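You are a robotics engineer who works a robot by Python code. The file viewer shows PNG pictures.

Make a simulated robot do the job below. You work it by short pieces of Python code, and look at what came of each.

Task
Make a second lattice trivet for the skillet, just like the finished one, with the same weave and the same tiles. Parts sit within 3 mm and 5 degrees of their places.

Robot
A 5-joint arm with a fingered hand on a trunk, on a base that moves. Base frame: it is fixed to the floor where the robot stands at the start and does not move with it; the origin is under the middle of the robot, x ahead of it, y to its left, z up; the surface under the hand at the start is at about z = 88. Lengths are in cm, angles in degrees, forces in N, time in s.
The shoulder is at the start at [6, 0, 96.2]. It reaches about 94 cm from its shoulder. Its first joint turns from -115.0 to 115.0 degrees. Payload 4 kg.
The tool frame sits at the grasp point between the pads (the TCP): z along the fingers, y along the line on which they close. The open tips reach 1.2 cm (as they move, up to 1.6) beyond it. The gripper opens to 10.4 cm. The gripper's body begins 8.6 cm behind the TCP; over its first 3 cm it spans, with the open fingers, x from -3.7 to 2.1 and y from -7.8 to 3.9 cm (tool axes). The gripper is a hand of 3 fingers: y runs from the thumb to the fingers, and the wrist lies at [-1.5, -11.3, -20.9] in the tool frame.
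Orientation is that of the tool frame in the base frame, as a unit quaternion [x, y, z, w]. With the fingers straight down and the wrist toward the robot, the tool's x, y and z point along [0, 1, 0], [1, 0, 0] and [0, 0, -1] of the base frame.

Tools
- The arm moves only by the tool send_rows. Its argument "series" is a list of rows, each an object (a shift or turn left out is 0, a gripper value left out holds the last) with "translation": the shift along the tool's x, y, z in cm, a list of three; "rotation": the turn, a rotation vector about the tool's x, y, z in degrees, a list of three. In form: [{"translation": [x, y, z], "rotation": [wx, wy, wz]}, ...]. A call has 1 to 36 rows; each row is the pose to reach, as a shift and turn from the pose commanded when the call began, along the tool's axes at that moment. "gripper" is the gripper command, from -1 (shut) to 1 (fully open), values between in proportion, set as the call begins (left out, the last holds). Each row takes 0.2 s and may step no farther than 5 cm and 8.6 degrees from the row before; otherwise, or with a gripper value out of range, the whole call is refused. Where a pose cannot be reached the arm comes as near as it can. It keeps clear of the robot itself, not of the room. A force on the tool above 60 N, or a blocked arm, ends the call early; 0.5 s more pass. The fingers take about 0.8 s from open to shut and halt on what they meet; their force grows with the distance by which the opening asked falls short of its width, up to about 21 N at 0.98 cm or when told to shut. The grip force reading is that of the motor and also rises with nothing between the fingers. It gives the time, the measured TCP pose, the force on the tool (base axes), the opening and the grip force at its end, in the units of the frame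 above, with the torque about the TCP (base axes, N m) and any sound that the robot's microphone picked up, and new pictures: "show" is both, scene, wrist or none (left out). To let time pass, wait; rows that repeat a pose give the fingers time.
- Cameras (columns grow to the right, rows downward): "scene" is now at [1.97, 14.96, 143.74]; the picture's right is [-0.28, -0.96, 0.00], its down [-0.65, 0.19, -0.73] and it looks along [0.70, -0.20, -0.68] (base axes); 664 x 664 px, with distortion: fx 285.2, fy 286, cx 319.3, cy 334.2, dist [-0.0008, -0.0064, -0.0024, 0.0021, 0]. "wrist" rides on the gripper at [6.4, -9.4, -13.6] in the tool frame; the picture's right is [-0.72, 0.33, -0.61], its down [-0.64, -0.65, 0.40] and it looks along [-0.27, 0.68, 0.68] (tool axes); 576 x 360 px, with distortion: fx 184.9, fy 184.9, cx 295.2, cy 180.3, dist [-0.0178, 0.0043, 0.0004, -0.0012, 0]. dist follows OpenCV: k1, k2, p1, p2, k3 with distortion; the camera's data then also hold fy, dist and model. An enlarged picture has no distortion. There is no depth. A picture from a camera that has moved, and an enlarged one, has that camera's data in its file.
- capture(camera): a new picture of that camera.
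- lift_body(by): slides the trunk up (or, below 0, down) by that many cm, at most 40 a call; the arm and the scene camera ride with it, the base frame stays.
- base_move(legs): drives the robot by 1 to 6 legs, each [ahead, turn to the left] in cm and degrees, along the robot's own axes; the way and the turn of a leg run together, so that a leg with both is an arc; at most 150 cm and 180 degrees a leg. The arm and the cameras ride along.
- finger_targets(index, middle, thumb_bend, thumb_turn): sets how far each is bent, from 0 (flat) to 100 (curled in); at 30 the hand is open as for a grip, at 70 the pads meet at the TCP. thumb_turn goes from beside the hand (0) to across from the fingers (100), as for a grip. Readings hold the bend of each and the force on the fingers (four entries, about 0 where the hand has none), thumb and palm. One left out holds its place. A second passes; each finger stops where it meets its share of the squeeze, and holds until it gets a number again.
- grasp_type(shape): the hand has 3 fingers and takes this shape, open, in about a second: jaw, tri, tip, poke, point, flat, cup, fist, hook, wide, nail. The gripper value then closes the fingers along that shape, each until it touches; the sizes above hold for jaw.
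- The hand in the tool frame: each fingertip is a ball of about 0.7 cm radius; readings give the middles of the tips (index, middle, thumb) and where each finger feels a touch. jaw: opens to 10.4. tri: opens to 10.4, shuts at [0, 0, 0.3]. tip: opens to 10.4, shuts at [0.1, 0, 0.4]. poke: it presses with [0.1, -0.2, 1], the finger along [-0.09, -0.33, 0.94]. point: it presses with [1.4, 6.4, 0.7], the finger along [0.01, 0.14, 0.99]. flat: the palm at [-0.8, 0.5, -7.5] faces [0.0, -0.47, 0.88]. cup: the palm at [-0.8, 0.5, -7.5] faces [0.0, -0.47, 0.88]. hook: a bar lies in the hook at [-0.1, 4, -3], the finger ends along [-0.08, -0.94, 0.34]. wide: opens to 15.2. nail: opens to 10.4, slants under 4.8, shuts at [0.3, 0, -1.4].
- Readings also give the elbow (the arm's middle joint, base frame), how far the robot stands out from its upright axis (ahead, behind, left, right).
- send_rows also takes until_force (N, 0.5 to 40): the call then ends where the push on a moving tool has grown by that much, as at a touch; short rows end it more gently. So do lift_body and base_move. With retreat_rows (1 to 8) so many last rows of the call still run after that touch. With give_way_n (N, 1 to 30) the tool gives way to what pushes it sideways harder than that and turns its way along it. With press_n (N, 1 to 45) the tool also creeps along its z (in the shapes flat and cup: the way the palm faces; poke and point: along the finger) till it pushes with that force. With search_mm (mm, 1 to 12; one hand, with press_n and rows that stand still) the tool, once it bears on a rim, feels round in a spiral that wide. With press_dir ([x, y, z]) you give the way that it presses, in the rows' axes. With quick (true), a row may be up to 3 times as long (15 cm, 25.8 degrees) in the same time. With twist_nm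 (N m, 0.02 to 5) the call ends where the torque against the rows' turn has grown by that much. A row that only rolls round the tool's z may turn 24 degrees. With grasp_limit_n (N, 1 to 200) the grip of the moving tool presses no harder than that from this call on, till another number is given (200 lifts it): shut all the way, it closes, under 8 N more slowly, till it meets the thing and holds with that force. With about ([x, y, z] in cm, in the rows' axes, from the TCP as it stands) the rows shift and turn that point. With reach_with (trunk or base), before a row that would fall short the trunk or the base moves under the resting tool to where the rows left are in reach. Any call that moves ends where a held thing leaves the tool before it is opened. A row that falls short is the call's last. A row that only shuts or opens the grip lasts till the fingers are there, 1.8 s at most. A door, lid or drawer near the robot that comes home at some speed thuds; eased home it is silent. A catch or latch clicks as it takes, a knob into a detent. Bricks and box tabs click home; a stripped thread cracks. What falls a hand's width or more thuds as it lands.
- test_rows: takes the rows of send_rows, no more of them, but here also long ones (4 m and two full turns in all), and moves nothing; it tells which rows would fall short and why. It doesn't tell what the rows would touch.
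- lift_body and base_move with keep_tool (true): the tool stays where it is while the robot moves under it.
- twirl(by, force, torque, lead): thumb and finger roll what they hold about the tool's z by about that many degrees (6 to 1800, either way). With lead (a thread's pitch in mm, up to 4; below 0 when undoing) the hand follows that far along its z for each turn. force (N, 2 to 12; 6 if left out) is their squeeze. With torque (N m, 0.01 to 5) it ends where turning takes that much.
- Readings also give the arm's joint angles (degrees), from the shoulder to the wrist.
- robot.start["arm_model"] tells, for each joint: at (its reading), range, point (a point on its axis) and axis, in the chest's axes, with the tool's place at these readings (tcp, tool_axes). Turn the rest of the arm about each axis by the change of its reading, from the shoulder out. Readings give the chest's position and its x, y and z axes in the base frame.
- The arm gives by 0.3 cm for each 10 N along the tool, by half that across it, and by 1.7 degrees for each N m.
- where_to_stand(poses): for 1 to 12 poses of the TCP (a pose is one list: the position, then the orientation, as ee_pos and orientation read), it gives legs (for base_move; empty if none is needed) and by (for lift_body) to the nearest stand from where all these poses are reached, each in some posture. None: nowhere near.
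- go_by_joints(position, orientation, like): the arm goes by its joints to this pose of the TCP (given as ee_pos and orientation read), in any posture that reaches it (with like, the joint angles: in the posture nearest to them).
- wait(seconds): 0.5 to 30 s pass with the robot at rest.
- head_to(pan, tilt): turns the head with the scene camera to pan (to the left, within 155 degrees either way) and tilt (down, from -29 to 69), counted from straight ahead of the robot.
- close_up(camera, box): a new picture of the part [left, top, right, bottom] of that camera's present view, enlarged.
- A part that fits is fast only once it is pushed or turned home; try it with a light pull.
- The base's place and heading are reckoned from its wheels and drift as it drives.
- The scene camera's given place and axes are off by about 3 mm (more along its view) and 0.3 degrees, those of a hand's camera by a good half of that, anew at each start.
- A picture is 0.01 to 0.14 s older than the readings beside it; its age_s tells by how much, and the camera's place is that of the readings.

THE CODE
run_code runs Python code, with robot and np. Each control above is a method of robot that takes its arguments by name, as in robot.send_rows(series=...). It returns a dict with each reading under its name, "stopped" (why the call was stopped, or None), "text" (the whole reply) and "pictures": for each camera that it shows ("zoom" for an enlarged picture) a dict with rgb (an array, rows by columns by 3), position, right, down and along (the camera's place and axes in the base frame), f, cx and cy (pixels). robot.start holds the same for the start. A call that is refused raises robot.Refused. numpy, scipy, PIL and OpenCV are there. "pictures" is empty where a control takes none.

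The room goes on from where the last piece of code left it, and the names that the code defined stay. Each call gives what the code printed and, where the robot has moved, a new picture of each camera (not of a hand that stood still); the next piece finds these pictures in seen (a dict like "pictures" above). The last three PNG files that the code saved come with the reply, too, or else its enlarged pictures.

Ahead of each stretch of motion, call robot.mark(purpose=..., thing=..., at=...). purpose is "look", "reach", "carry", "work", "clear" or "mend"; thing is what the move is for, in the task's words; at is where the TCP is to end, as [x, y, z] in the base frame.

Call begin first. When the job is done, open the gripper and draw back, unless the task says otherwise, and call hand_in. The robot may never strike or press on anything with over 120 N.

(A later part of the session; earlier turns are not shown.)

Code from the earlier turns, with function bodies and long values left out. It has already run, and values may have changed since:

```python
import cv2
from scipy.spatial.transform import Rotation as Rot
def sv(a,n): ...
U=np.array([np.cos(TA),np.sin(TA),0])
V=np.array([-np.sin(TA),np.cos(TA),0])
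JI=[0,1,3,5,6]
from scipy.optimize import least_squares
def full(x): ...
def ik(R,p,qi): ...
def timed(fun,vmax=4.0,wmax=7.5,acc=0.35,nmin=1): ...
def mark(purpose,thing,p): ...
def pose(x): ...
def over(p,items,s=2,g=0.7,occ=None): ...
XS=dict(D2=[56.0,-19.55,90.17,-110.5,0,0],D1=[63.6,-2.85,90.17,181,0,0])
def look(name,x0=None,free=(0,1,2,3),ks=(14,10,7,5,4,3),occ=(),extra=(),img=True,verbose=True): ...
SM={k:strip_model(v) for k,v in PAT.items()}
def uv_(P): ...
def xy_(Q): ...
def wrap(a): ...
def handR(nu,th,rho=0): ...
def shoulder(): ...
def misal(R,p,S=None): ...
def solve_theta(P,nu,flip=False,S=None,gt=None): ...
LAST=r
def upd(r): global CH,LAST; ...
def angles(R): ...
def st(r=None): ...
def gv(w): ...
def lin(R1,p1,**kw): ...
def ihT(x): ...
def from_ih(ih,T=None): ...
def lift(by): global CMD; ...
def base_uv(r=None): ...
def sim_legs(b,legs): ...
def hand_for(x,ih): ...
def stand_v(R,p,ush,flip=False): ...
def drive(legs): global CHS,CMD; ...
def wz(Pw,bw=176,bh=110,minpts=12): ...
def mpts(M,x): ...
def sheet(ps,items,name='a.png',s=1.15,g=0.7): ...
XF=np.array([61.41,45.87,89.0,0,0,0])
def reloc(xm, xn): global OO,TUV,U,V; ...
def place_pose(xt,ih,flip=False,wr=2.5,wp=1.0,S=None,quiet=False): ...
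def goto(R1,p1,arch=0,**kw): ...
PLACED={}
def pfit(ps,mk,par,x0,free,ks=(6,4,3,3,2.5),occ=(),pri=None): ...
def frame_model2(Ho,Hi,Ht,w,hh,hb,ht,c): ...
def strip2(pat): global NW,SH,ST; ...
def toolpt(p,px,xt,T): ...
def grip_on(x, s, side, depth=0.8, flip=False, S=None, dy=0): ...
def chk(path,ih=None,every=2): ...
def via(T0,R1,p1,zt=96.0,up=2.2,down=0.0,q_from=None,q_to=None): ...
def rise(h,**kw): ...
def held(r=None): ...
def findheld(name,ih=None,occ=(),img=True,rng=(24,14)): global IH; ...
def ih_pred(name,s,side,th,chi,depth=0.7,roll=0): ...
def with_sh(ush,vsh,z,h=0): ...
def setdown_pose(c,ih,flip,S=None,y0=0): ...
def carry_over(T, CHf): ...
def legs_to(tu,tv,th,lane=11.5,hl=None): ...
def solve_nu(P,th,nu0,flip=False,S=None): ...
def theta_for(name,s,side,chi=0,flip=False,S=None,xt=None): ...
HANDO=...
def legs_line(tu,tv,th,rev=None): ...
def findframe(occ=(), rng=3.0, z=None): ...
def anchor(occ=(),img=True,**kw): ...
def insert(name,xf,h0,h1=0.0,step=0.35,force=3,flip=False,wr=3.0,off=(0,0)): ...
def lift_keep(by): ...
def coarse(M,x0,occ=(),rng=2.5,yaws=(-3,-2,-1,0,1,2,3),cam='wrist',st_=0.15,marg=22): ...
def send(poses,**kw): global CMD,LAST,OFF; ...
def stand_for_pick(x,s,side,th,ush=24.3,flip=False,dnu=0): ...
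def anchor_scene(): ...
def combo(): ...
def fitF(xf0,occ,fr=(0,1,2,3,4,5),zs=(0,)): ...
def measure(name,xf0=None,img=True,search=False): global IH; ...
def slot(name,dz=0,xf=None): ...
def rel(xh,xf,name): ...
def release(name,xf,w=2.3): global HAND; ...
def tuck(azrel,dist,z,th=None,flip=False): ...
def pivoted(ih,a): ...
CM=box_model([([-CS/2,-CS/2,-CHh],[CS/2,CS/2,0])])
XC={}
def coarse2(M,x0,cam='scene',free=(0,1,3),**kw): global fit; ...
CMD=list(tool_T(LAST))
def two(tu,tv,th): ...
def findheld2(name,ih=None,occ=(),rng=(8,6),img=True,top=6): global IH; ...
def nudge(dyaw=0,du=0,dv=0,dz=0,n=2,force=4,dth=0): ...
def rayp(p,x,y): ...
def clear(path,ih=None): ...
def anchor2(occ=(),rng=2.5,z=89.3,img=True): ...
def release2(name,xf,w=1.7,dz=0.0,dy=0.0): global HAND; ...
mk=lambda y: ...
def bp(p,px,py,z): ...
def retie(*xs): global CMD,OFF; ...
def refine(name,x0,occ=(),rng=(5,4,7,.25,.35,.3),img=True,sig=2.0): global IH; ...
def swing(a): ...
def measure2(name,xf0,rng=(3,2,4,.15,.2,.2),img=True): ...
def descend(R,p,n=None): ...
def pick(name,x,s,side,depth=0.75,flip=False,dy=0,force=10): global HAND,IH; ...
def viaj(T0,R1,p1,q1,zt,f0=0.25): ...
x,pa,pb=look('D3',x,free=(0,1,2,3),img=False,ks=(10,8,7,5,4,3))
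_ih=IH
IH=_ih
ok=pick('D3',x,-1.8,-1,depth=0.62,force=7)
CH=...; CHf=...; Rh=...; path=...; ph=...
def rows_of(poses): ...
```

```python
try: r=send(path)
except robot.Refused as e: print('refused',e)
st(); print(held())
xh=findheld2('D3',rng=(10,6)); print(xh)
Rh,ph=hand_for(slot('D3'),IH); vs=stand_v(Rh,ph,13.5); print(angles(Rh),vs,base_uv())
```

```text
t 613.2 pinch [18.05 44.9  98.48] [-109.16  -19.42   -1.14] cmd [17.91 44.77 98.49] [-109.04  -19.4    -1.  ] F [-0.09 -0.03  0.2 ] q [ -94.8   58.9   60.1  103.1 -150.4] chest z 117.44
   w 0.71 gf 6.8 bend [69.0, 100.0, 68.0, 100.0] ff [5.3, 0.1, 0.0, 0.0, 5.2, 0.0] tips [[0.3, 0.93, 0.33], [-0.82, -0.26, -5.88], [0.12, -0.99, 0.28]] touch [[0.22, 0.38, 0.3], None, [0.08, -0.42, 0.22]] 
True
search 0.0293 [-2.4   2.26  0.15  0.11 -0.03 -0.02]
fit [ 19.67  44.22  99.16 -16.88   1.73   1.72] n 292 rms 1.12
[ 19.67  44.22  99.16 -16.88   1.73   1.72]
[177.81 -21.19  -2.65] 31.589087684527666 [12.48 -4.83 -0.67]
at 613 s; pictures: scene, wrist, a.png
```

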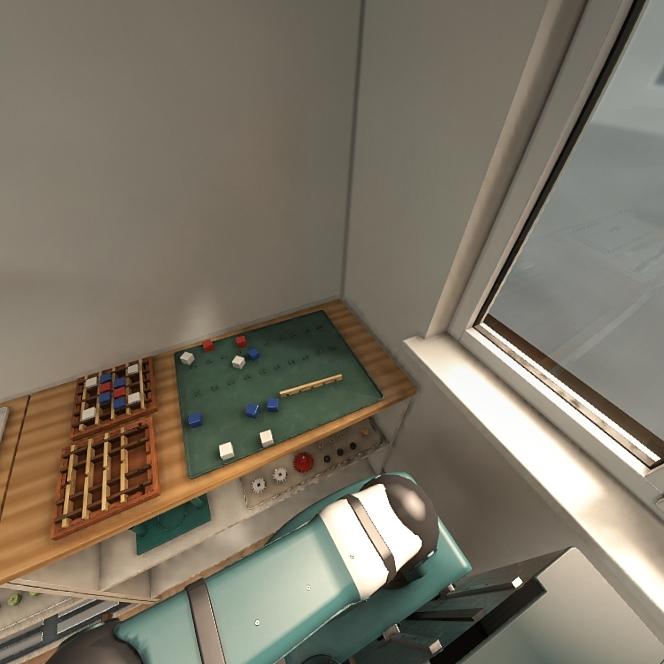

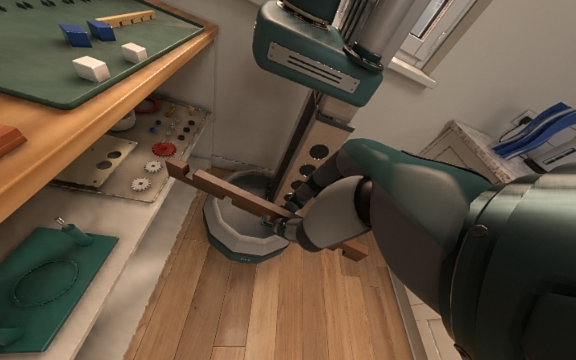

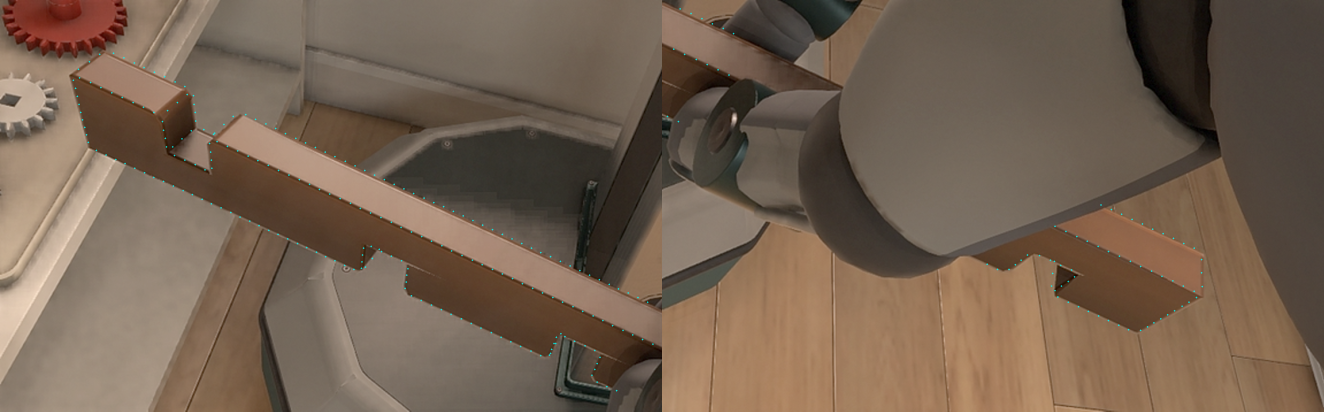

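```python
_xf=XF.copy(); p=anchor_scene(); XF[2]=89.1
G0=dict(W1=(91,22.3,-45),W2=(82.3,6.6,40),W3=(53.3,17.2,0),W4=(52.3,6.3,0),R1=(94,14.6,9),R2=(91.3,3.2,-4),B1=(66.3,23.3,0),B2=(62,7.7,-38),B3=(61.3,1.7,-28),B4=(83.5,1.1,20))
ims=[]
import io,contextlib
for n,g in G0.items():
    with contextlib.redirect_stdout(io.StringIO()):
        xx,p=coarse2(CM,[g[0],g[1],91.1,g[2],0,0],rng=1.8,st_=0.2,marg=7,yaws=range(-24,25,6))
    XC[n]=xx; print(n,xx.round(1)); ims.append(cv2.resize(over(p,[(CM,xx)],1,0.7),(300,300),interpolation=cv2.INTER_AREA))
sv(np.vstack([np.hstack(ims[:5]),np.hstack(ims[5:])]),'a.png')
```

```text
coarse 0.0344 -0.6 -0.0 0
fit [60.85 45.89 89.19  0.04  0.    0.  ] n 1312 rms 0.94
base [13.   -4.82 -0.71] shoulder [ 19.    -4.89 117.45]
W1 [ 91.1  22.3  91.1 -46.6   0.    0. ]
W2 [81.7  6.8 91.1 45.7  0.   0. ]
W3 [53.3 17.4 91.1 -5.9  0.   0. ]
W4 [51.9  6.7 91.1 -6.   0.   0. ]
R1 [93.9 14.8 91.1  9.5  0.   0. ]
R2 [90.6  3.6 91.1 -3.8  0.   0. ]
B1 [66.  23.5 91.1 -4.9  0.   0. ]
B2 [ 61.8   7.9  91.1 -38.4   0.    0. ]
B3 [ 61.1   1.7  91.1 -25.9   0.    0. ]
B4 [82.8  1.3 91.1 20.   0.   0. ]
at 613 s; pictures: a.png
```

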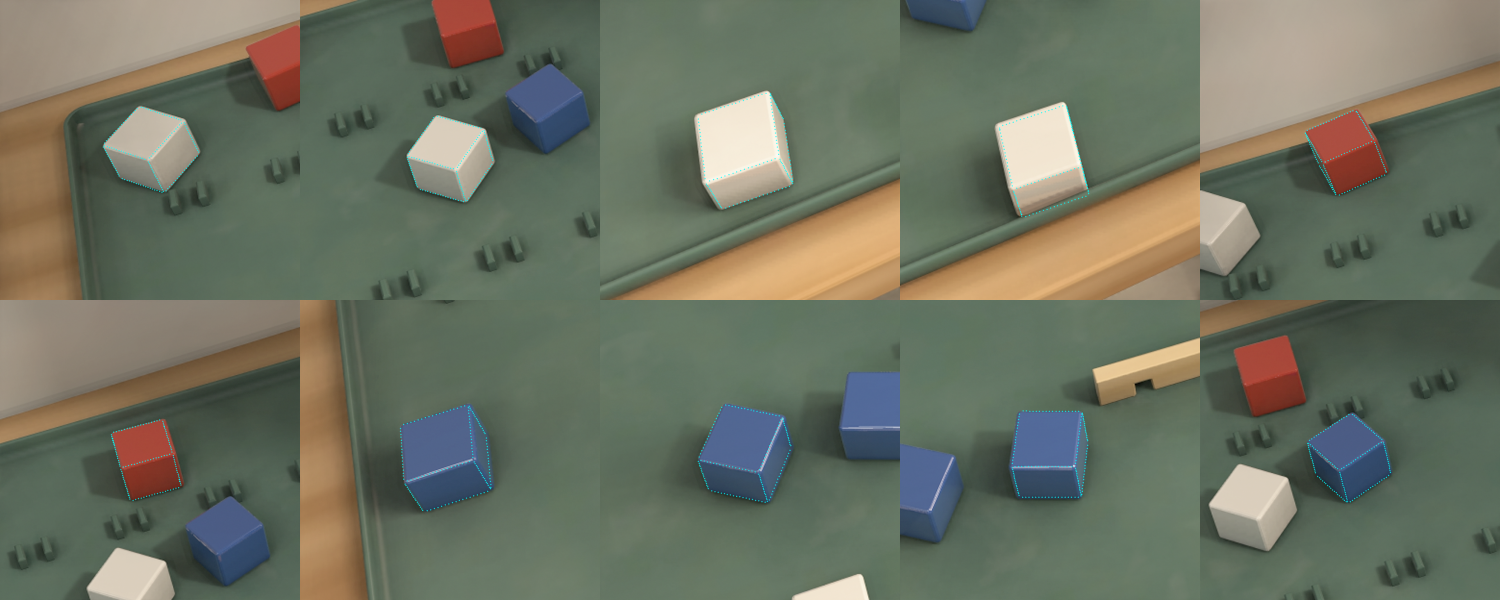

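```python
b=base_uv(); mk=lambda y:[[y[0],-90-b[2]],[y[1],0],[-5,14]]
s_=least_squares(lambda y:sim_legs(b,mk(y))[-1,:2]-[12.4,37.6],[0,-36]); Lg=np.round(mk(s_.x),2).tolist(); print(Lg)
if abs(Lg[0][0])<0.6: Lg[0][0]=0
drive(Lg); retie(); st(); print(held())
xh=findheld2('D3',rng=(6,5),img=False); xh=refine('D3',xh,rng=(2,2,4,.15,.15,.15))
anchor2(occ=[(SM['D3'],xh)],rng=4.0,z=89.1)
Rp,pp=place_pose(slot('D3',2.4),IH,flip=True); print(ik(Rp,pp,LAST['joint angles']))
```

```text
[[0.01, -89.29], [-37.48, 0.0], [-5.0, 14.0]]
drive None 620.3 [22.81, 33.33, -96.7] [ 12.91  37.31 -77.07] 
t 620.3 pinch [62.62 43.61 98.63] [174.5  -19.41  -1.07] cmd [62.57 43.58 98.6 ] [174.42 -19.37  -0.97] F [ 0.79  0.17 -0.4 ] q [ -94.8   58.8   60.2  103.  -150.3] chest z 117.51
   w 0.71 gf 6.7 bend [69.0, 100.0, 68.0, 100.0] ff [5.0, 0.0, 0.0, 0.0, 4.9, 0.0] tips [[0.09, 0.75, 0.3], [-0.82, -0.26, -5.88], [0.11, -1.02, 0.16]] touch [[0.17, 0.43, 0.36], None, [0.1, -0.41, 0.27]] 
True
search 0.0297 [-0.13  0.63 -1.2   0.06 -0.03  0.05]
fit [ 62.51  41.75  99.3  -93.54   2.08   0.99] n 292 rms 0.73
refine 0.3401 -> 0.3461 [ 0.04 -0.    0.02  0.    0.01  0.01]
fit [ 62.5   41.74  99.3  -93.56   2.09   1.07] n 291 rms 0.69
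coarse 0.0244 0.4 -0.48 0
fit [61.85 45.28 89.14 -0.51  0.    0.  ] n 2460 rms 0.65
fit [61.85 45.31 89.1  -0.52  0.    0.  ] n 5322 rms 0.84
base [ 12.54  37.42 -76.54] shoulder [ 13.94  31.58 117.52]
misfit 0.36 -> pitch, roll [ 0.26 -0.67]
(array([ -99.  ,   67.54,    0.  ,   54.35,    0.  ,  102.4 , -148.76]), np.float64(0.0018286842158016198))
at 620 s; pictures: scene, wrist, a.png, c.png
```

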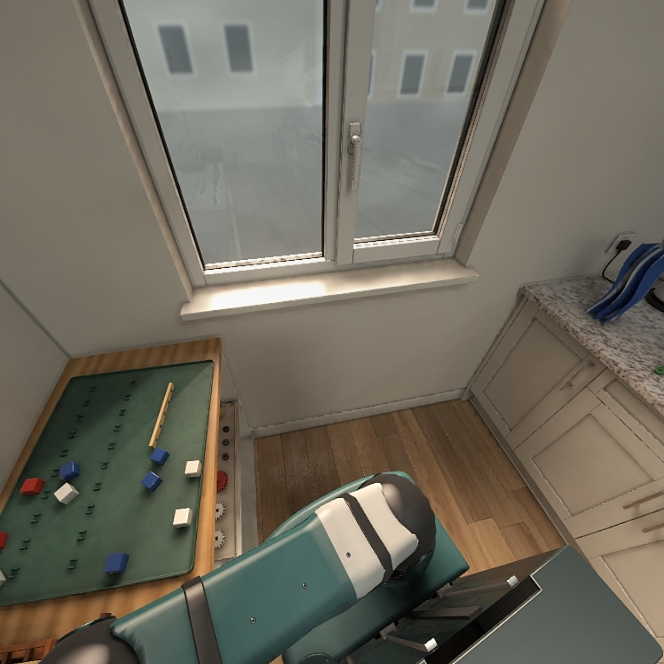

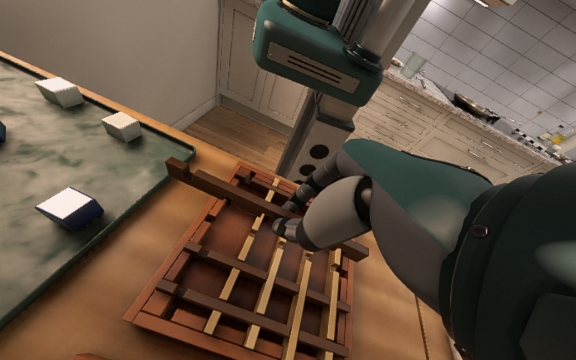

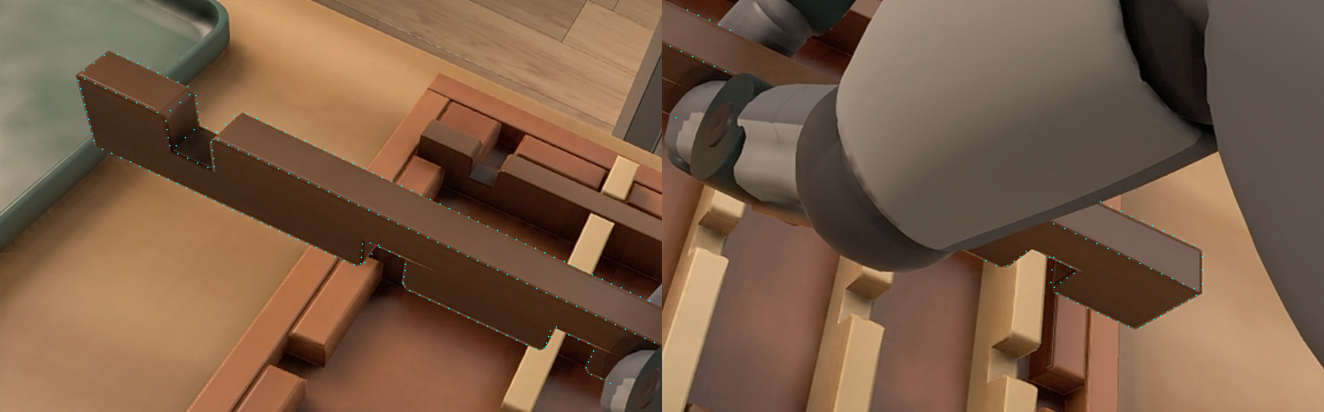

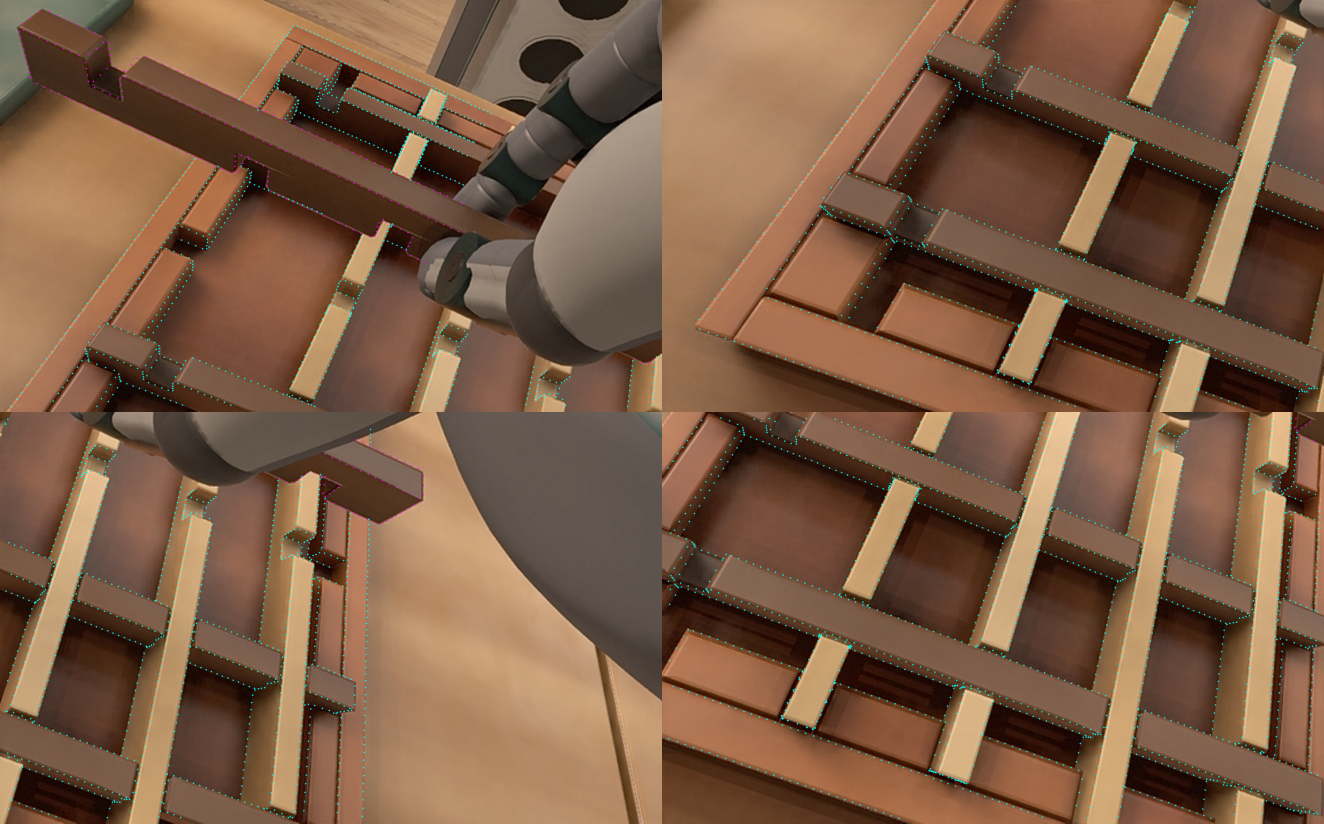

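```python
path=timed(via(CMD,Rp,pp,zt=CMD[1][2],up=0,down=0.5),vmax=2.0,wmax=3); path=lin(Rp,pp,vmax=1.6,acc=0.4)
print(robot.test_rows(series=rows_of(path+[(Rp,pp-[0,0,2.4])]))['text'][:120])
r=send(path); st()
xh,xf,d=measure2('D3',XF,rng=(4,3,5,.15,.2,.2))
```

```text
every row is in reach
fingertips at the last pose, as now bent (base frame): [[71.7, 26.5, 90.5], [74.2, 28.9, 95.8], [7
t 622.2 pinch [61.56 47.74 92.6 ] [178.01 -21.18  -2.66] cmd [61.36 47.68 92.73] [177.96 -21.26  -2.64] F [ 0.62 -0.84 -0.6 ] q [ -99.    67.7   54.2  102.4 -148.8] chest z 117.6
   w 0.7 gf 6.6 bend [69.0, 100.0, 68.0, 100.0] ff [5.0, 0.1, 0.0, 0.0, 5.1, 0.1] tips [[0.09, 0.75, 0.3], [-0.82, -0.26, -5.88], [-0.09, -1.01, 0.18]] touch [[0.05, 0.42, 0.25], None, [0.09, -0.37, 0.27]] 
refine 0.0564 -> 0.3414 [ 1.83  0.43 -1.31 -0.03 -0.01 -0.  ]
fit [ 61.48  45.88  93.45 -88.22   0.71  -1.87] n 286 rms 0.72
fit [61.37 45.81 89.16 -0.02 -0.06 -0.05] n 4918 rms 0.90
vs slot (along, across, up): start [-0.08 -0.25  2.44] mid [-0.08  0.06  2.31] end [-0.09  0.37  2.18] roll -1.9
at 622 s; pictures: scene, wrist, a.png
```

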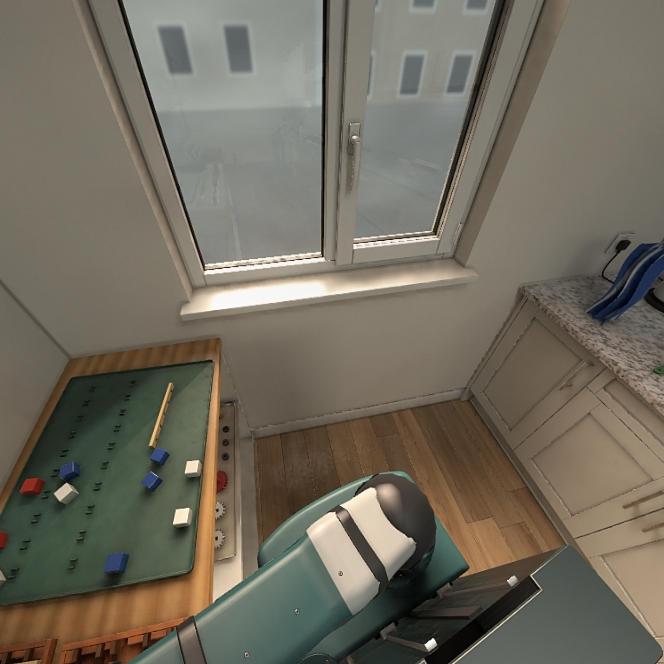

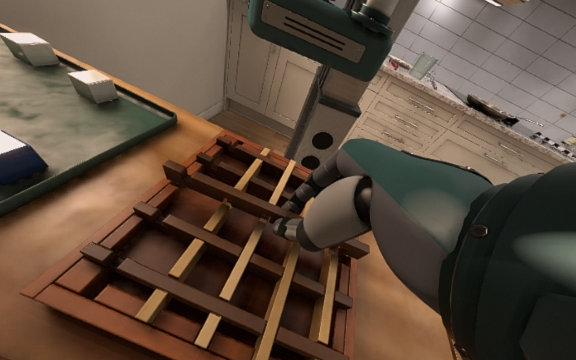

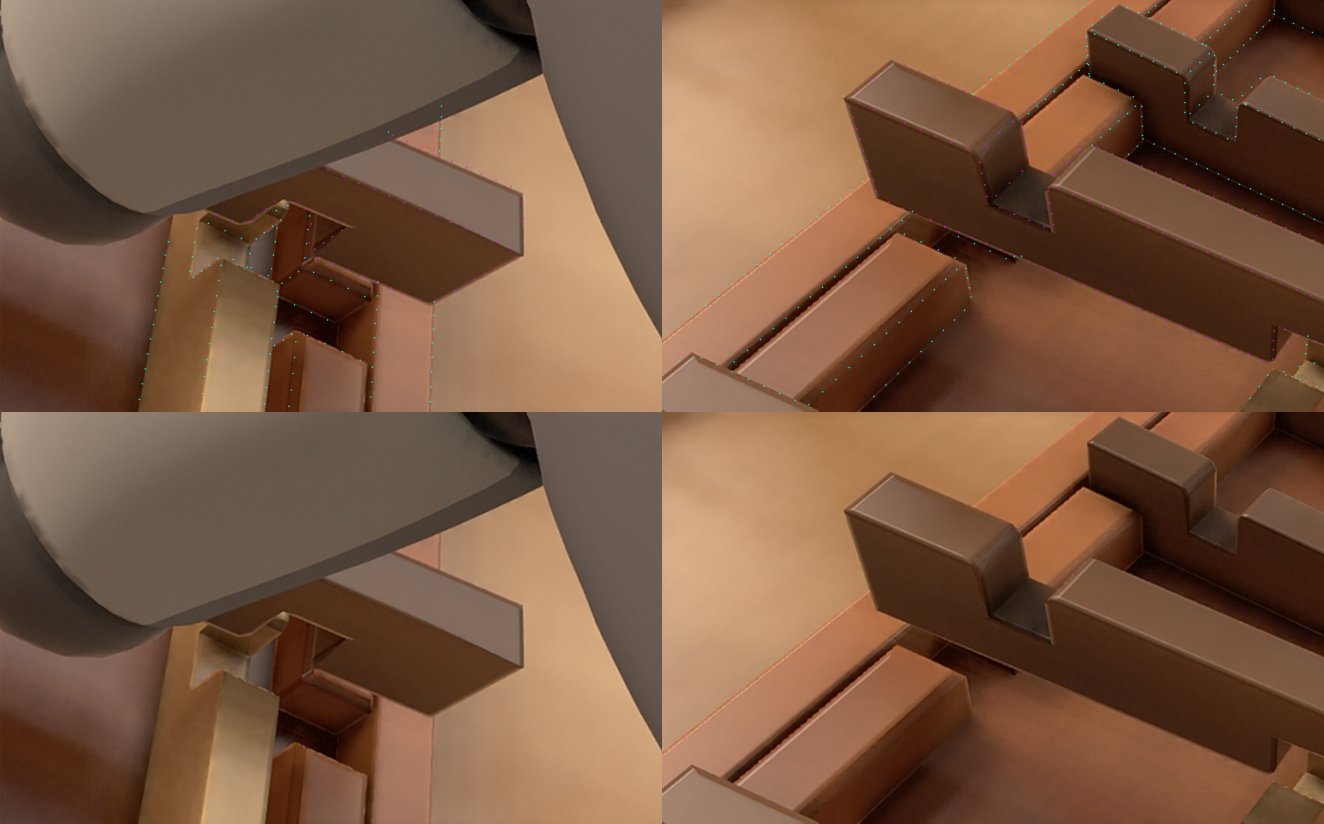

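```python
Rp,pp=place_pose(slot('D3',0,xf),IH,flip=True,wr=1.5); print(angles(Rp))
rows=lin(Rp,pp+[0,0,2.2],vmax=0.6,wmax=1.2,nmin=2)+[(Rp,pp+[0,0,h]) for h in(1.9,1.65,1.45)]
r=send(rows,until_force=2.5); st()
xh,xf,d=measure2('D3',xf,rng=(4,3,5,.15,.2,.2))
```

```text
misfit -0.32 -> pitch, roll [-0.32  0.3 ]
[176.12 -22.18  -0.34]
t 624.5 pinch [61.37 47.64 91.83] [175.97 -22.3   -0.2 ] cmd [61.32 47.61 91.83] [176.12 -22.18  -0.34] F [ 0.5   1.56 -0.2 ] q [ -99.1   67.    56.5   99.  -146.1] chest z 117.6
   w 0.58 gf 7.0 bend [69.0, 100.0, 68.0, 100.0] ff [5.1, 0.0, 0.1, 0.1, 5.5, 0.0] tips [[0.24, 0.81, 0.36], [-0.82, -0.26, -5.88], [0.2, -0.91, 0.32]] touch [[0.25, 0.39, 0.25], None, [0.11, -0.38, 0.26]] 
refine 0.2306 -> 0.3477 [ 0.04 -0.24  0.74  0.01 -0.05 -0.01]
fit [ 61.3   45.79  92.59 -90.14  -0.39   1.  ] n 278 rms 0.73
fit [61.39 45.83 89.1   0.08  0.1  -0.02] n 4657 rms 0.89
vs slot (along, across, up): start [ 0.05 -0.03  1.45] mid [ 0.05 -0.07  1.51] end [ 0.05 -0.11  1.58] roll 1.0
at 624 s; pictures: scene, wrist, a.png
```

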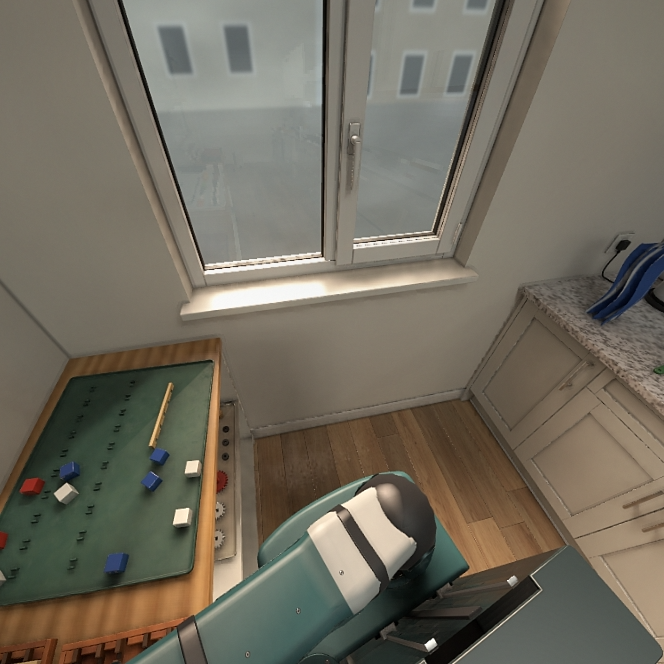

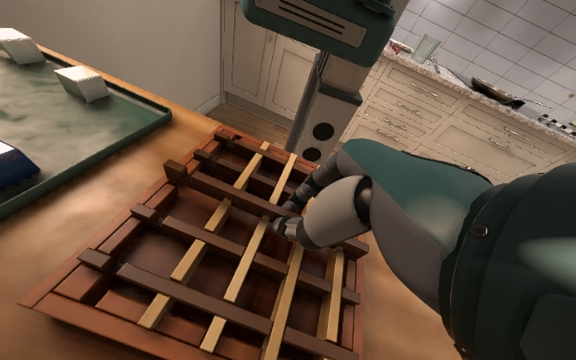

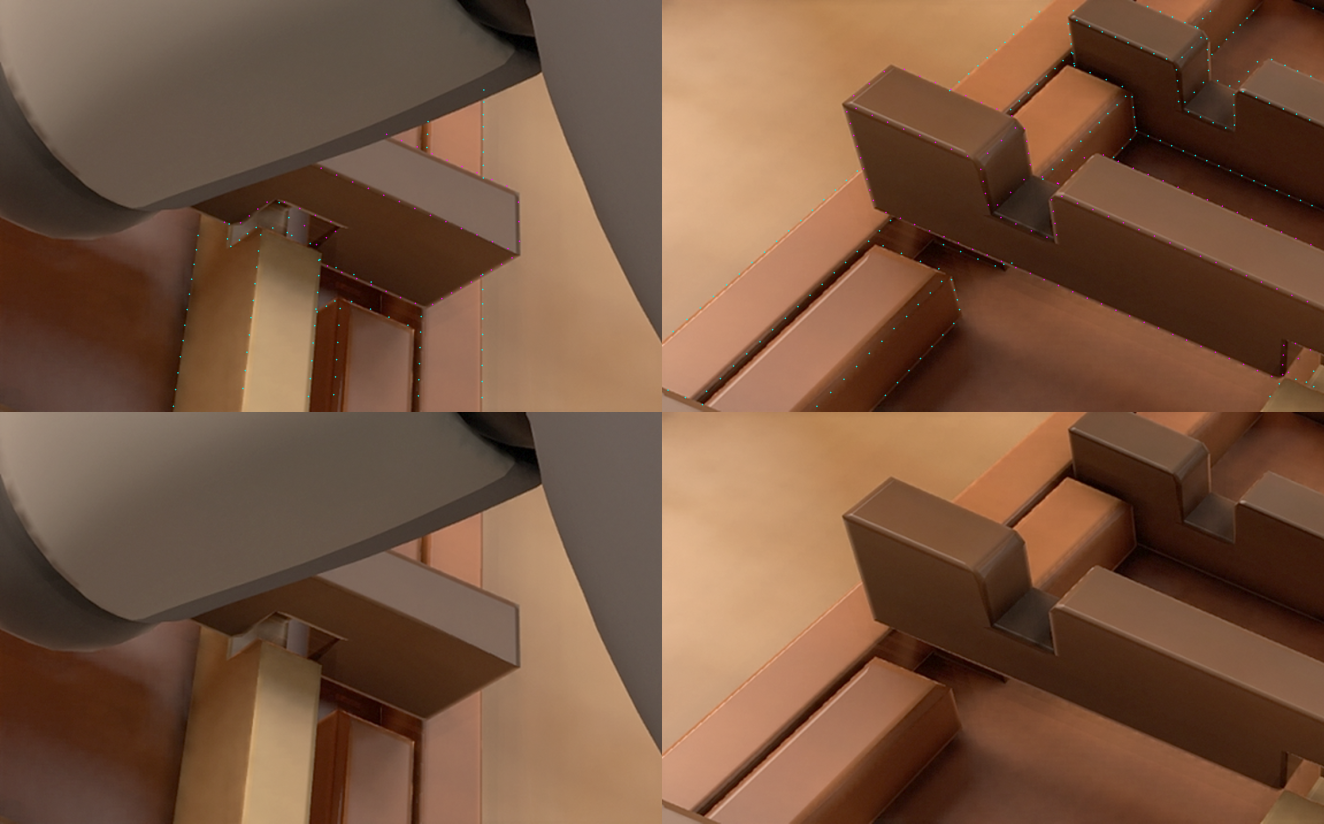

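```python
Ra,pa_=CMD
rows=[(Ra,pa_+0.055*U+0.04*V-[0,0,dz]) for dz in(0.12,0.3,0.5,0.7,0.92,1.15,1.32)]
r=send(rows,until_force=3); st()
xh,xf,d=measure2('D3',xf,rng=(5,3,5,.15,.2,.2))
```

```text
STOPPED stopped in row 5: the force on the tool changed by as much as was asked; the commanded pos
t 626.0 pinch [61.44 47.58 91.41] [176.07 -22.29  -0.22] cmd [61.38 47.65 91.35] [176.12 -22.18  -0.34] F [-0.02  0.63  0.4 ] q [ -99.1   67.8   55.8   99.  -146.1] chest z 117.6
   w 0.57 gf 7.2 bend [69.0, 100.0, 68.0, 100.0] ff [5.5, 0.0, 0.0, 0.0, 5.4, 0.1] tips [[0.24, 0.81, 0.36], [-0.82, -0.26, -5.88], [0.2, -0.91, 0.32]] touch [[0.18, 0.36, 0.32], None, [0.23, -0.39, 0.32]] 
refine 0.0740 -> 0.3392 [-1.47  0.48  1.43  0.02 -0.01  0.08]
fit [ 61.28  45.82  92.18 -91.56  -0.02   2.24] n 274 rms 0.67
fit [61.38 45.82 89.11  0.09  0.11  0.02] n 4530 rms 0.88
vs slot (along, across, up): start [0.   0.25 1.09] mid [ 0.   -0.04  1.1 ] end [-0.   -0.32  1.1 ] roll 2.2
at 626 s; pictures: scene, wrist, a.png
```

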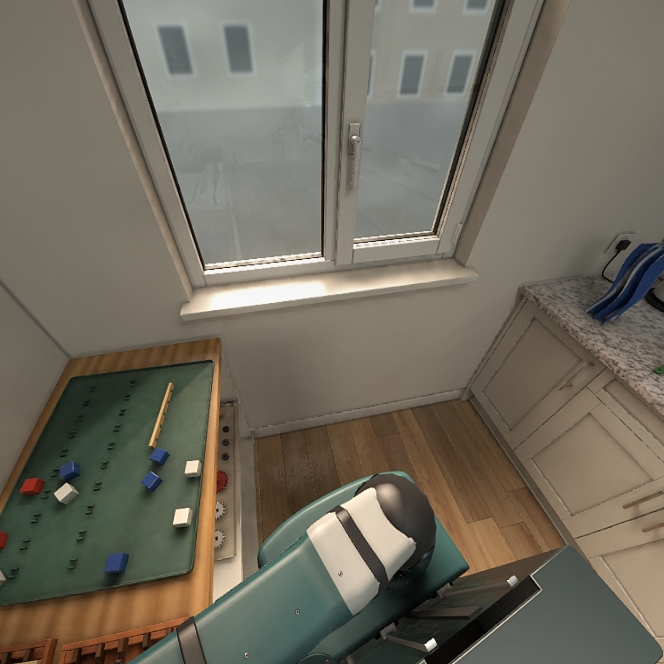

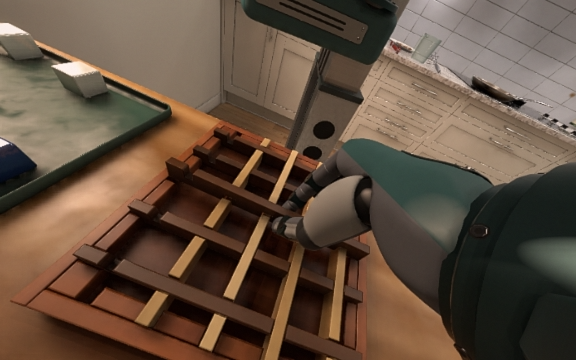

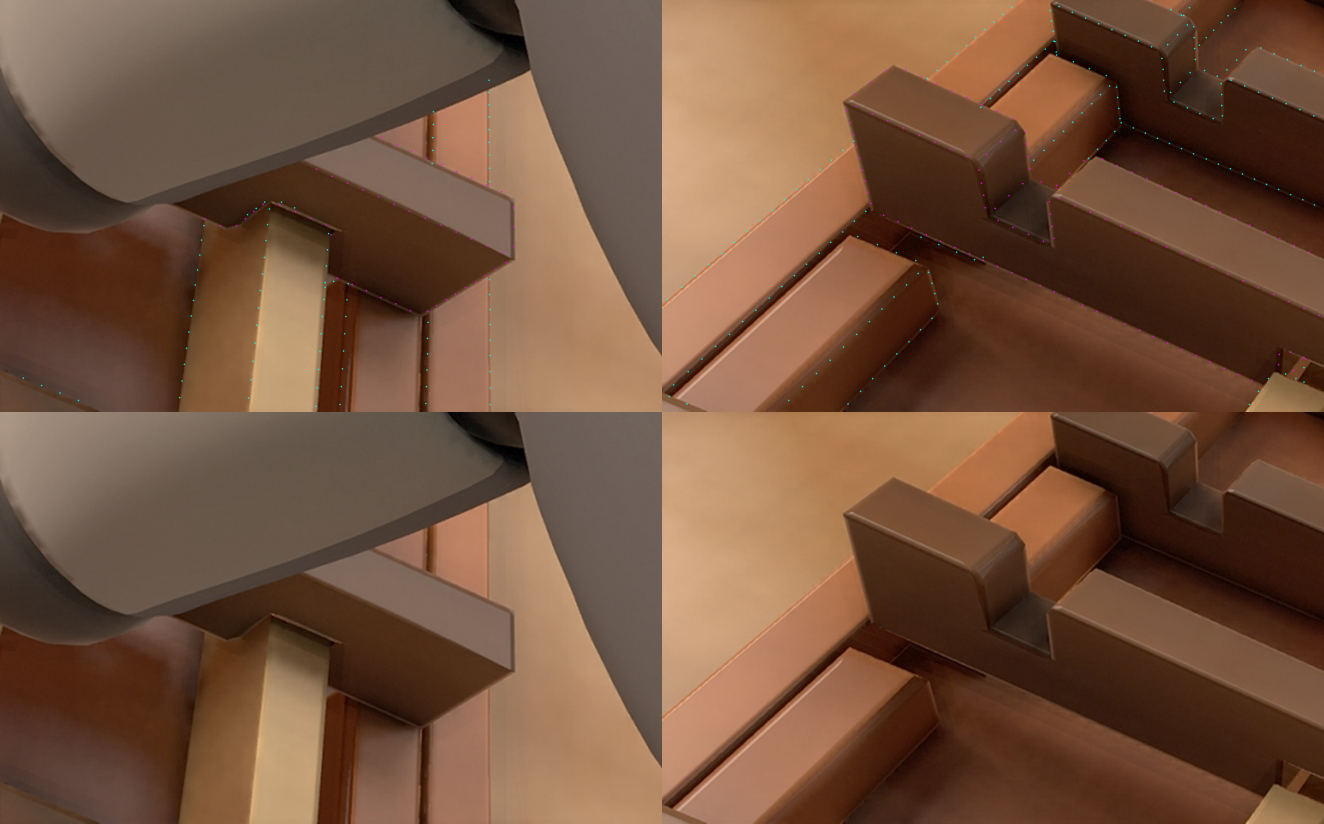

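```python
mark('mend','dark strip',xy_(slot('D3')[:3]+[0,1.8,0]))
Rp,pp=place_pose(slot('D3',0,xf),IH,flip=True,wr=1.5); print(angles(Rp),pp[2]+1.1,CMD[1][2])
r=send(lin(Rp,pp+[0,0,1.03],vmax=0.3,wmax=0.5,acc=1,nmin=4),until_force=3); st()
xh,xf,d=measure2('D3',xf,rng=(4,3,5,.15,.2,.2))
```

```text
misfit 0.49 -> pitch, roll [ 0.55 -0.49]
[177.8  -21.71  -3.21] 91.70235869497449 91.67882608285797
t 627.8 pinch [61.45 47.61 91.35] [177.81 -21.53  -3.14] cmd [61.39 47.64 91.31] [177.8  -21.71  -3.21] F [-0.91 -0.43  0.4 ] q [ -99.    69.8   52.6  102.4 -148.6] chest z 117.6
   w 0.87 gf 7.1 bend [69.0, 100.0, 67.0, 100.0] ff [5.4, 0.0, 0.0, 0.0, 5.4, 0.0] tips [[0.14, 0.92, 0.33], [-0.82, -0.26, -5.88], [0.09, -0.86, 0.31]] touch [[0.14, 0.31, 0.24], None, [0.12, -0.47, 0.28]] 
refine 0.1903 -> 0.3092 [-0.7   1.53 -0.2  -0.02  0.03  0.04]
fit [ 61.4   45.85  92.11 -90.37   1.64  -0.56] n 268 rms 0.70
fit [61.36 45.79 89.07  0.1   0.25 -0.17] n 4323 rms 0.89
vs slot (along, across, up): start [-0.09  0.1   1.37] mid [-0.1   0.02  1.06] end [-0.11 -0.06  0.75] roll -0.6
at 628 s; pictures: scene, wrist, a.png
```

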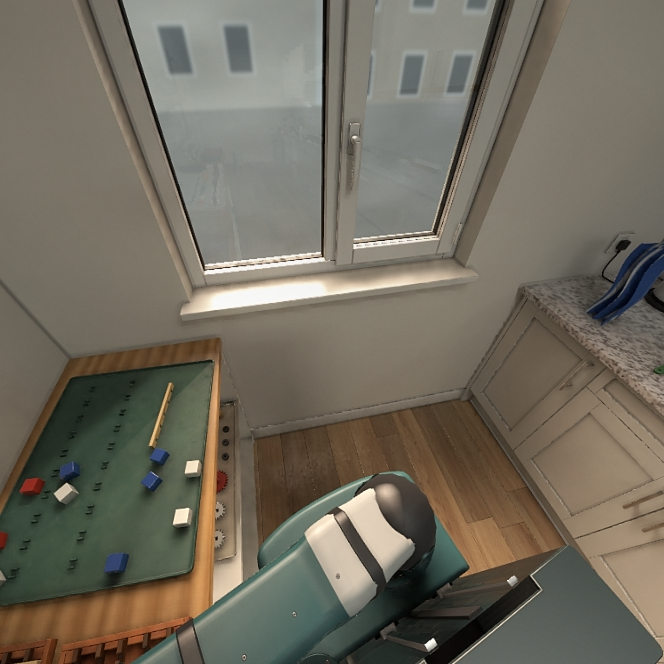

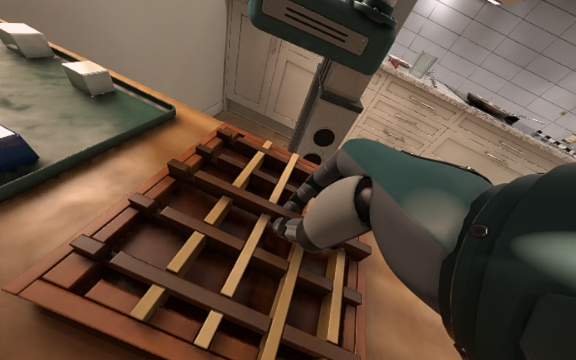

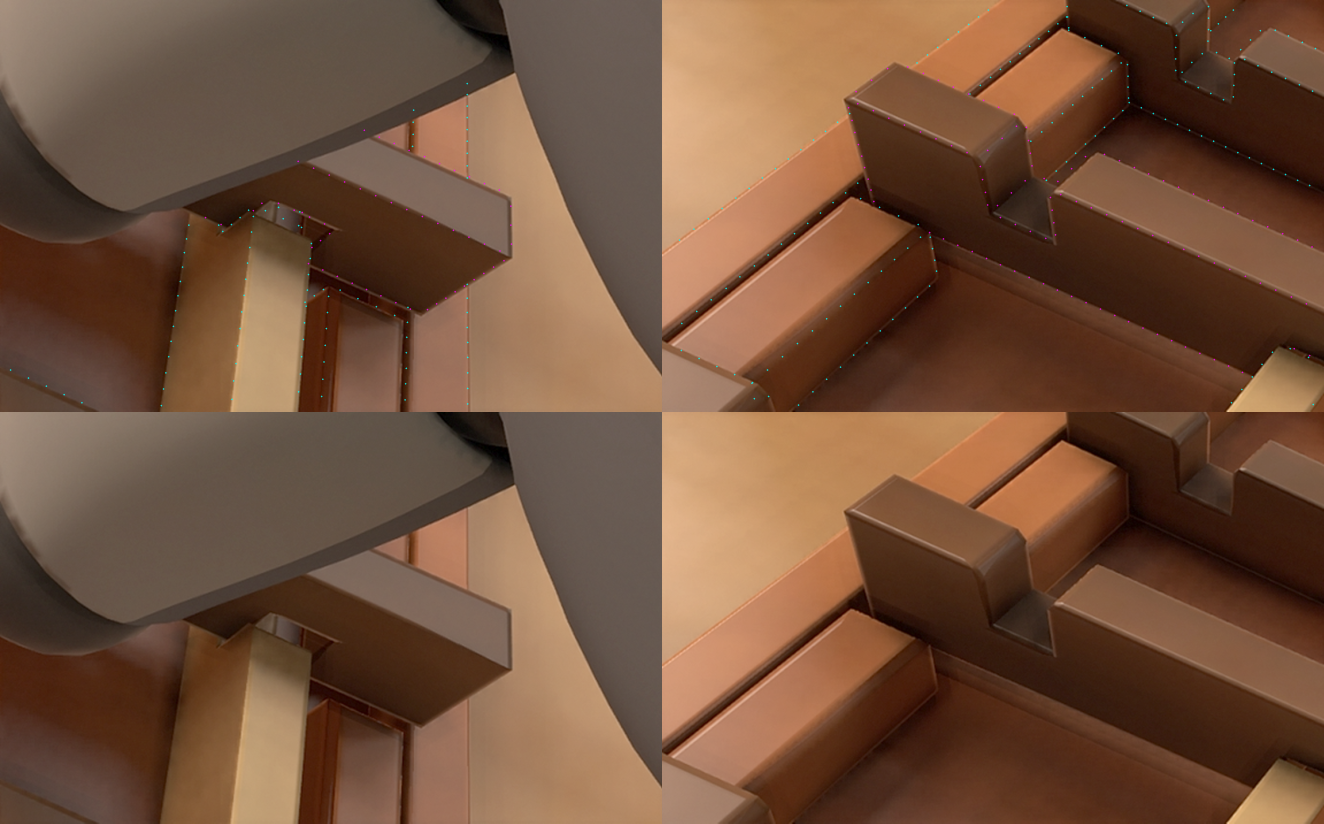

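```python
Ra,pa_=CMD
rows=[(Ra,pa_-0.03*U-0.05*V-[0,0,dz]) for dz in(0.08,0.22,0.4,0.6,0.78,0.9)]
r=send(rows,until_force=3); st()
xh,xf,d=measure2('D3',xf,rng=(4,3,5,.15,.2,.2))
```

```text
t 629.4 pinch [61.55 47.62 90.27] [177.81 -21.53  -3.14] cmd [61.36 47.59 90.41] [177.8  -21.71  -3.21] F [-0.27 -0.73  0.1 ] q [ -99.    70.8   52.2  101.9 -148.5] chest z 117.6
   w 0.9 gf 7.6 bend [69.0, 100.0, 67.0, 100.0] ff [5.6, 0.1, 0.0, 0.0, 5.4, 0.1] tips [[0.14, 0.92, 0.33], [-0.82, -0.26, -5.88], [0.09, -0.86, 0.31]] touch [[0.12, 0.36, 0.26], None, [0.13, -0.46, 0.22]] 
refine 0.1572 -> 0.2897 [ 0.1  -0.93  1.74  0.04  0.   -0.01]
fit [ 61.37  45.87  91.26 -89.68  -0.12   0.72] n 234 rms 0.65
fit [61.38 45.78 89.09  0.15  0.07 -0.15] n 4159 rms 0.86
vs slot (along, across, up): start [-0.09 -0.01  0.2 ] mid [-0.09  0.01  0.19] end [-0.09  0.04  0.18] roll 0.7
at 629 s; pictures: scene, wrist, a.png
```

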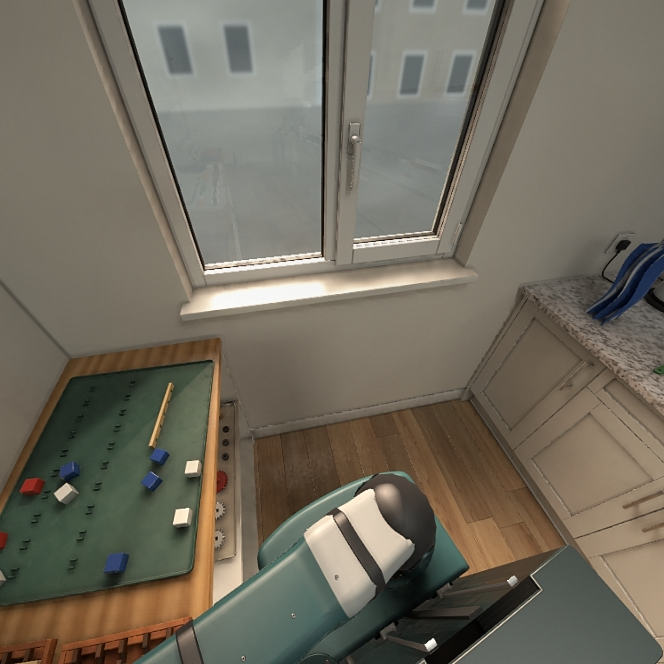

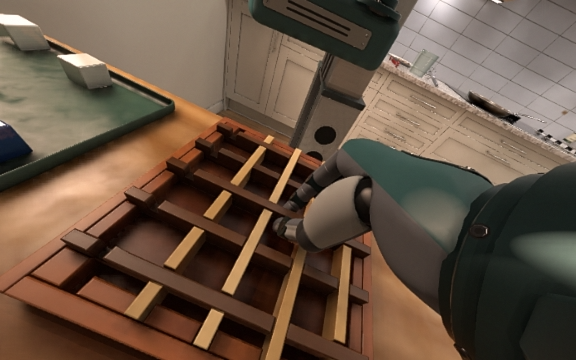

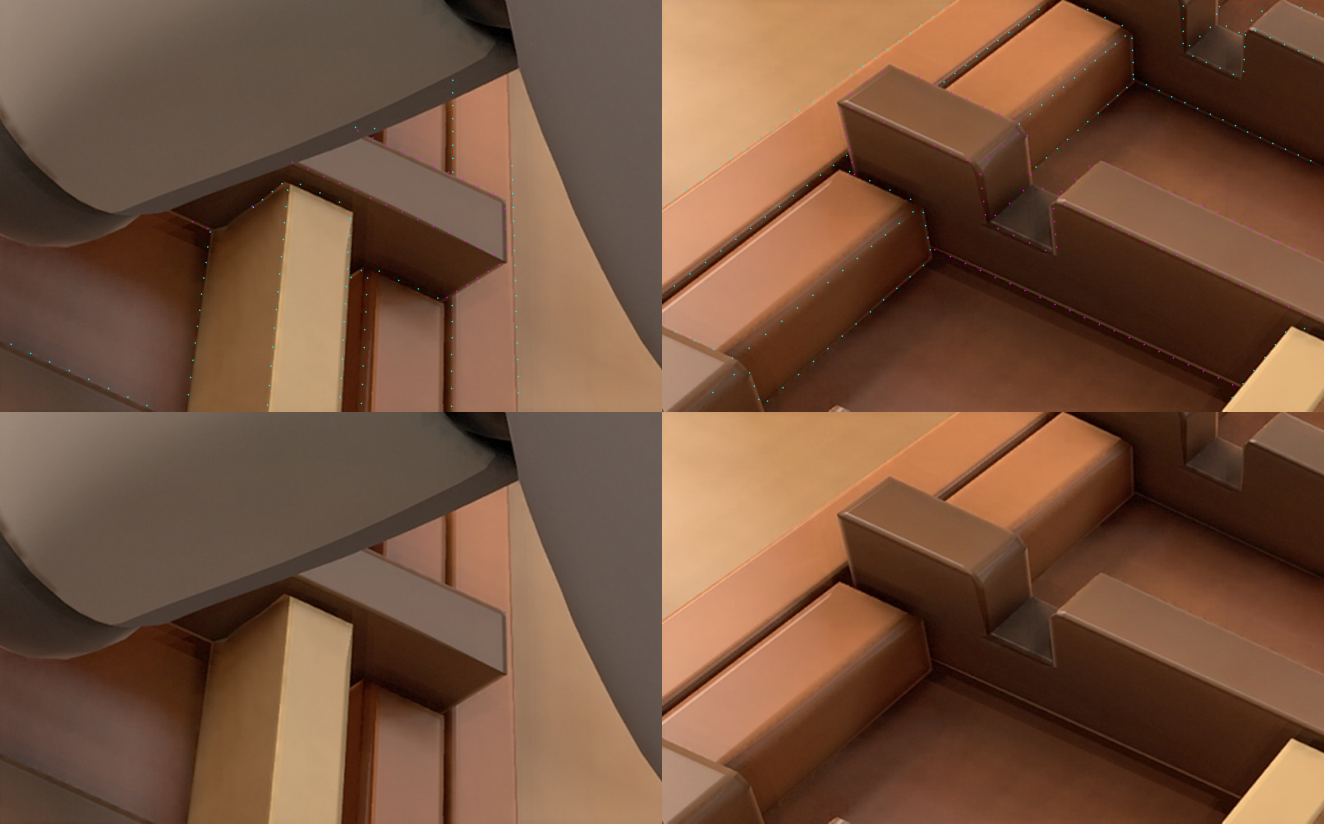

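```python
mark('clear','dark strip',CMD[1]+[0,0,6])
r=send([CMD,CMD],gripper=gv(1.7)); st(); HAND=HANDO
M=combo(); xd,pa,pb=look('D3',slot('D3',0,xf),free=range(6),img=False,occ=[(M,xf)],ks=(6,5,4,4,3,3)); d=rel(xd,xf,'D3'); sheet([pa,pb],[(M,xf),(SM['D3'],xd)])
PLACED['D3']=1; reloc(xf,XF); XF[2]=xf[2]
x,p=coarse2(SM['L5'],XS['L5']*[1,1,0,1,1,1]+[0,0,90.4,0,0,0],rng=2.0,st_=0.2,marg=12,yaws=(-3,-1.5,0,1.5,3)); XS['L5']=x*[1,1,0,1,1,1]+[0,0,90.15,0,0,0]
b=base_uv(); CH0=CH
for dd in(0,-8,-12,-15,-18):
    e_=sim_legs(b,[[dd,0]])[-1]; h=np.radians(e_[2]); CH=with_sh(e_[0]+6*np.cos(h),e_[1]+6*np.sin(h),117.6,e_[2])
    th,R,p=grip_on(XS['L5'],-2.0,1,0.55); q,e=ik(R,p,full([-40,60,70,0,-45])); ih=(R.T@pose(XS['L5'])[0],R.T@(pose(XS['L5'])[1]-p)); Rh,ph=hand_for(slot('L5'),ih)
    print(dd,e_.round(1),round(th,1),q[JI].round(0),round(e,2),'place v',round(stand_v(Rh,ph,24.0),1))
CH=CH0
```

```text
t 630.7 pinch [61.56 47.62 90.27] [177.81 -21.53  -3.14] cmd [61.36 47.59 90.41] [177.8  -21.71  -3.21] F [-0.07 -0.04 -0.14] q [ -99.    70.8   52.2  101.9 -148.5] chest z 117.6
   w 1.45 gf 0.0 bend [63.0, 96.0, 64.0, 100.0] ff [0.0, 0.0, 0.1, 0.1, 0.1, 0.1] tips [[0.0, 1.55, 0.37], [-0.8, -0.49, -5.19], [0.05, -1.65, 0.3]] touch None 
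fit [ 61.35  45.88  91.07 -89.56  -0.44  -0.76] n 197 rms 0.54
vs slot (along, across, up): start [-0.09 -0.1  -0.05] mid [-0.09 -0.05 -0.  ] end [-0.09  0.    0.05] roll -0.8
coarse 0.0419 0.4 0.2 0
fit [ 62.86 -11.46  90.4  -96.19   0.     0.  ] n 380 rms 0.50
0 [ 12.6  37.6 -76.7] 28.8 [-38.  49. 100. -14. -42.] 0.0 place v -15.0
-8 [ 10.8  45.4 -76.7] 33.6 [-34.  56.  85. -10. -48.] 0.0 place v -7.4
-12 [  9.8  49.3 -76.7] 35.9 [-33.  60.  77.  -7. -50.] 0.0 place v -4.5
-15 [  9.2  52.2 -76.7] 37.6 [-32.  64.  70.  -4. -52.] 0.0 place v -2.6
-18 [  8.5  55.1 -76.7] 39.4 [-30.  68.  61.  -1. -54.] 0.0 place v -0.9
at 631 s; pictures: scene, wrist, a.png
```

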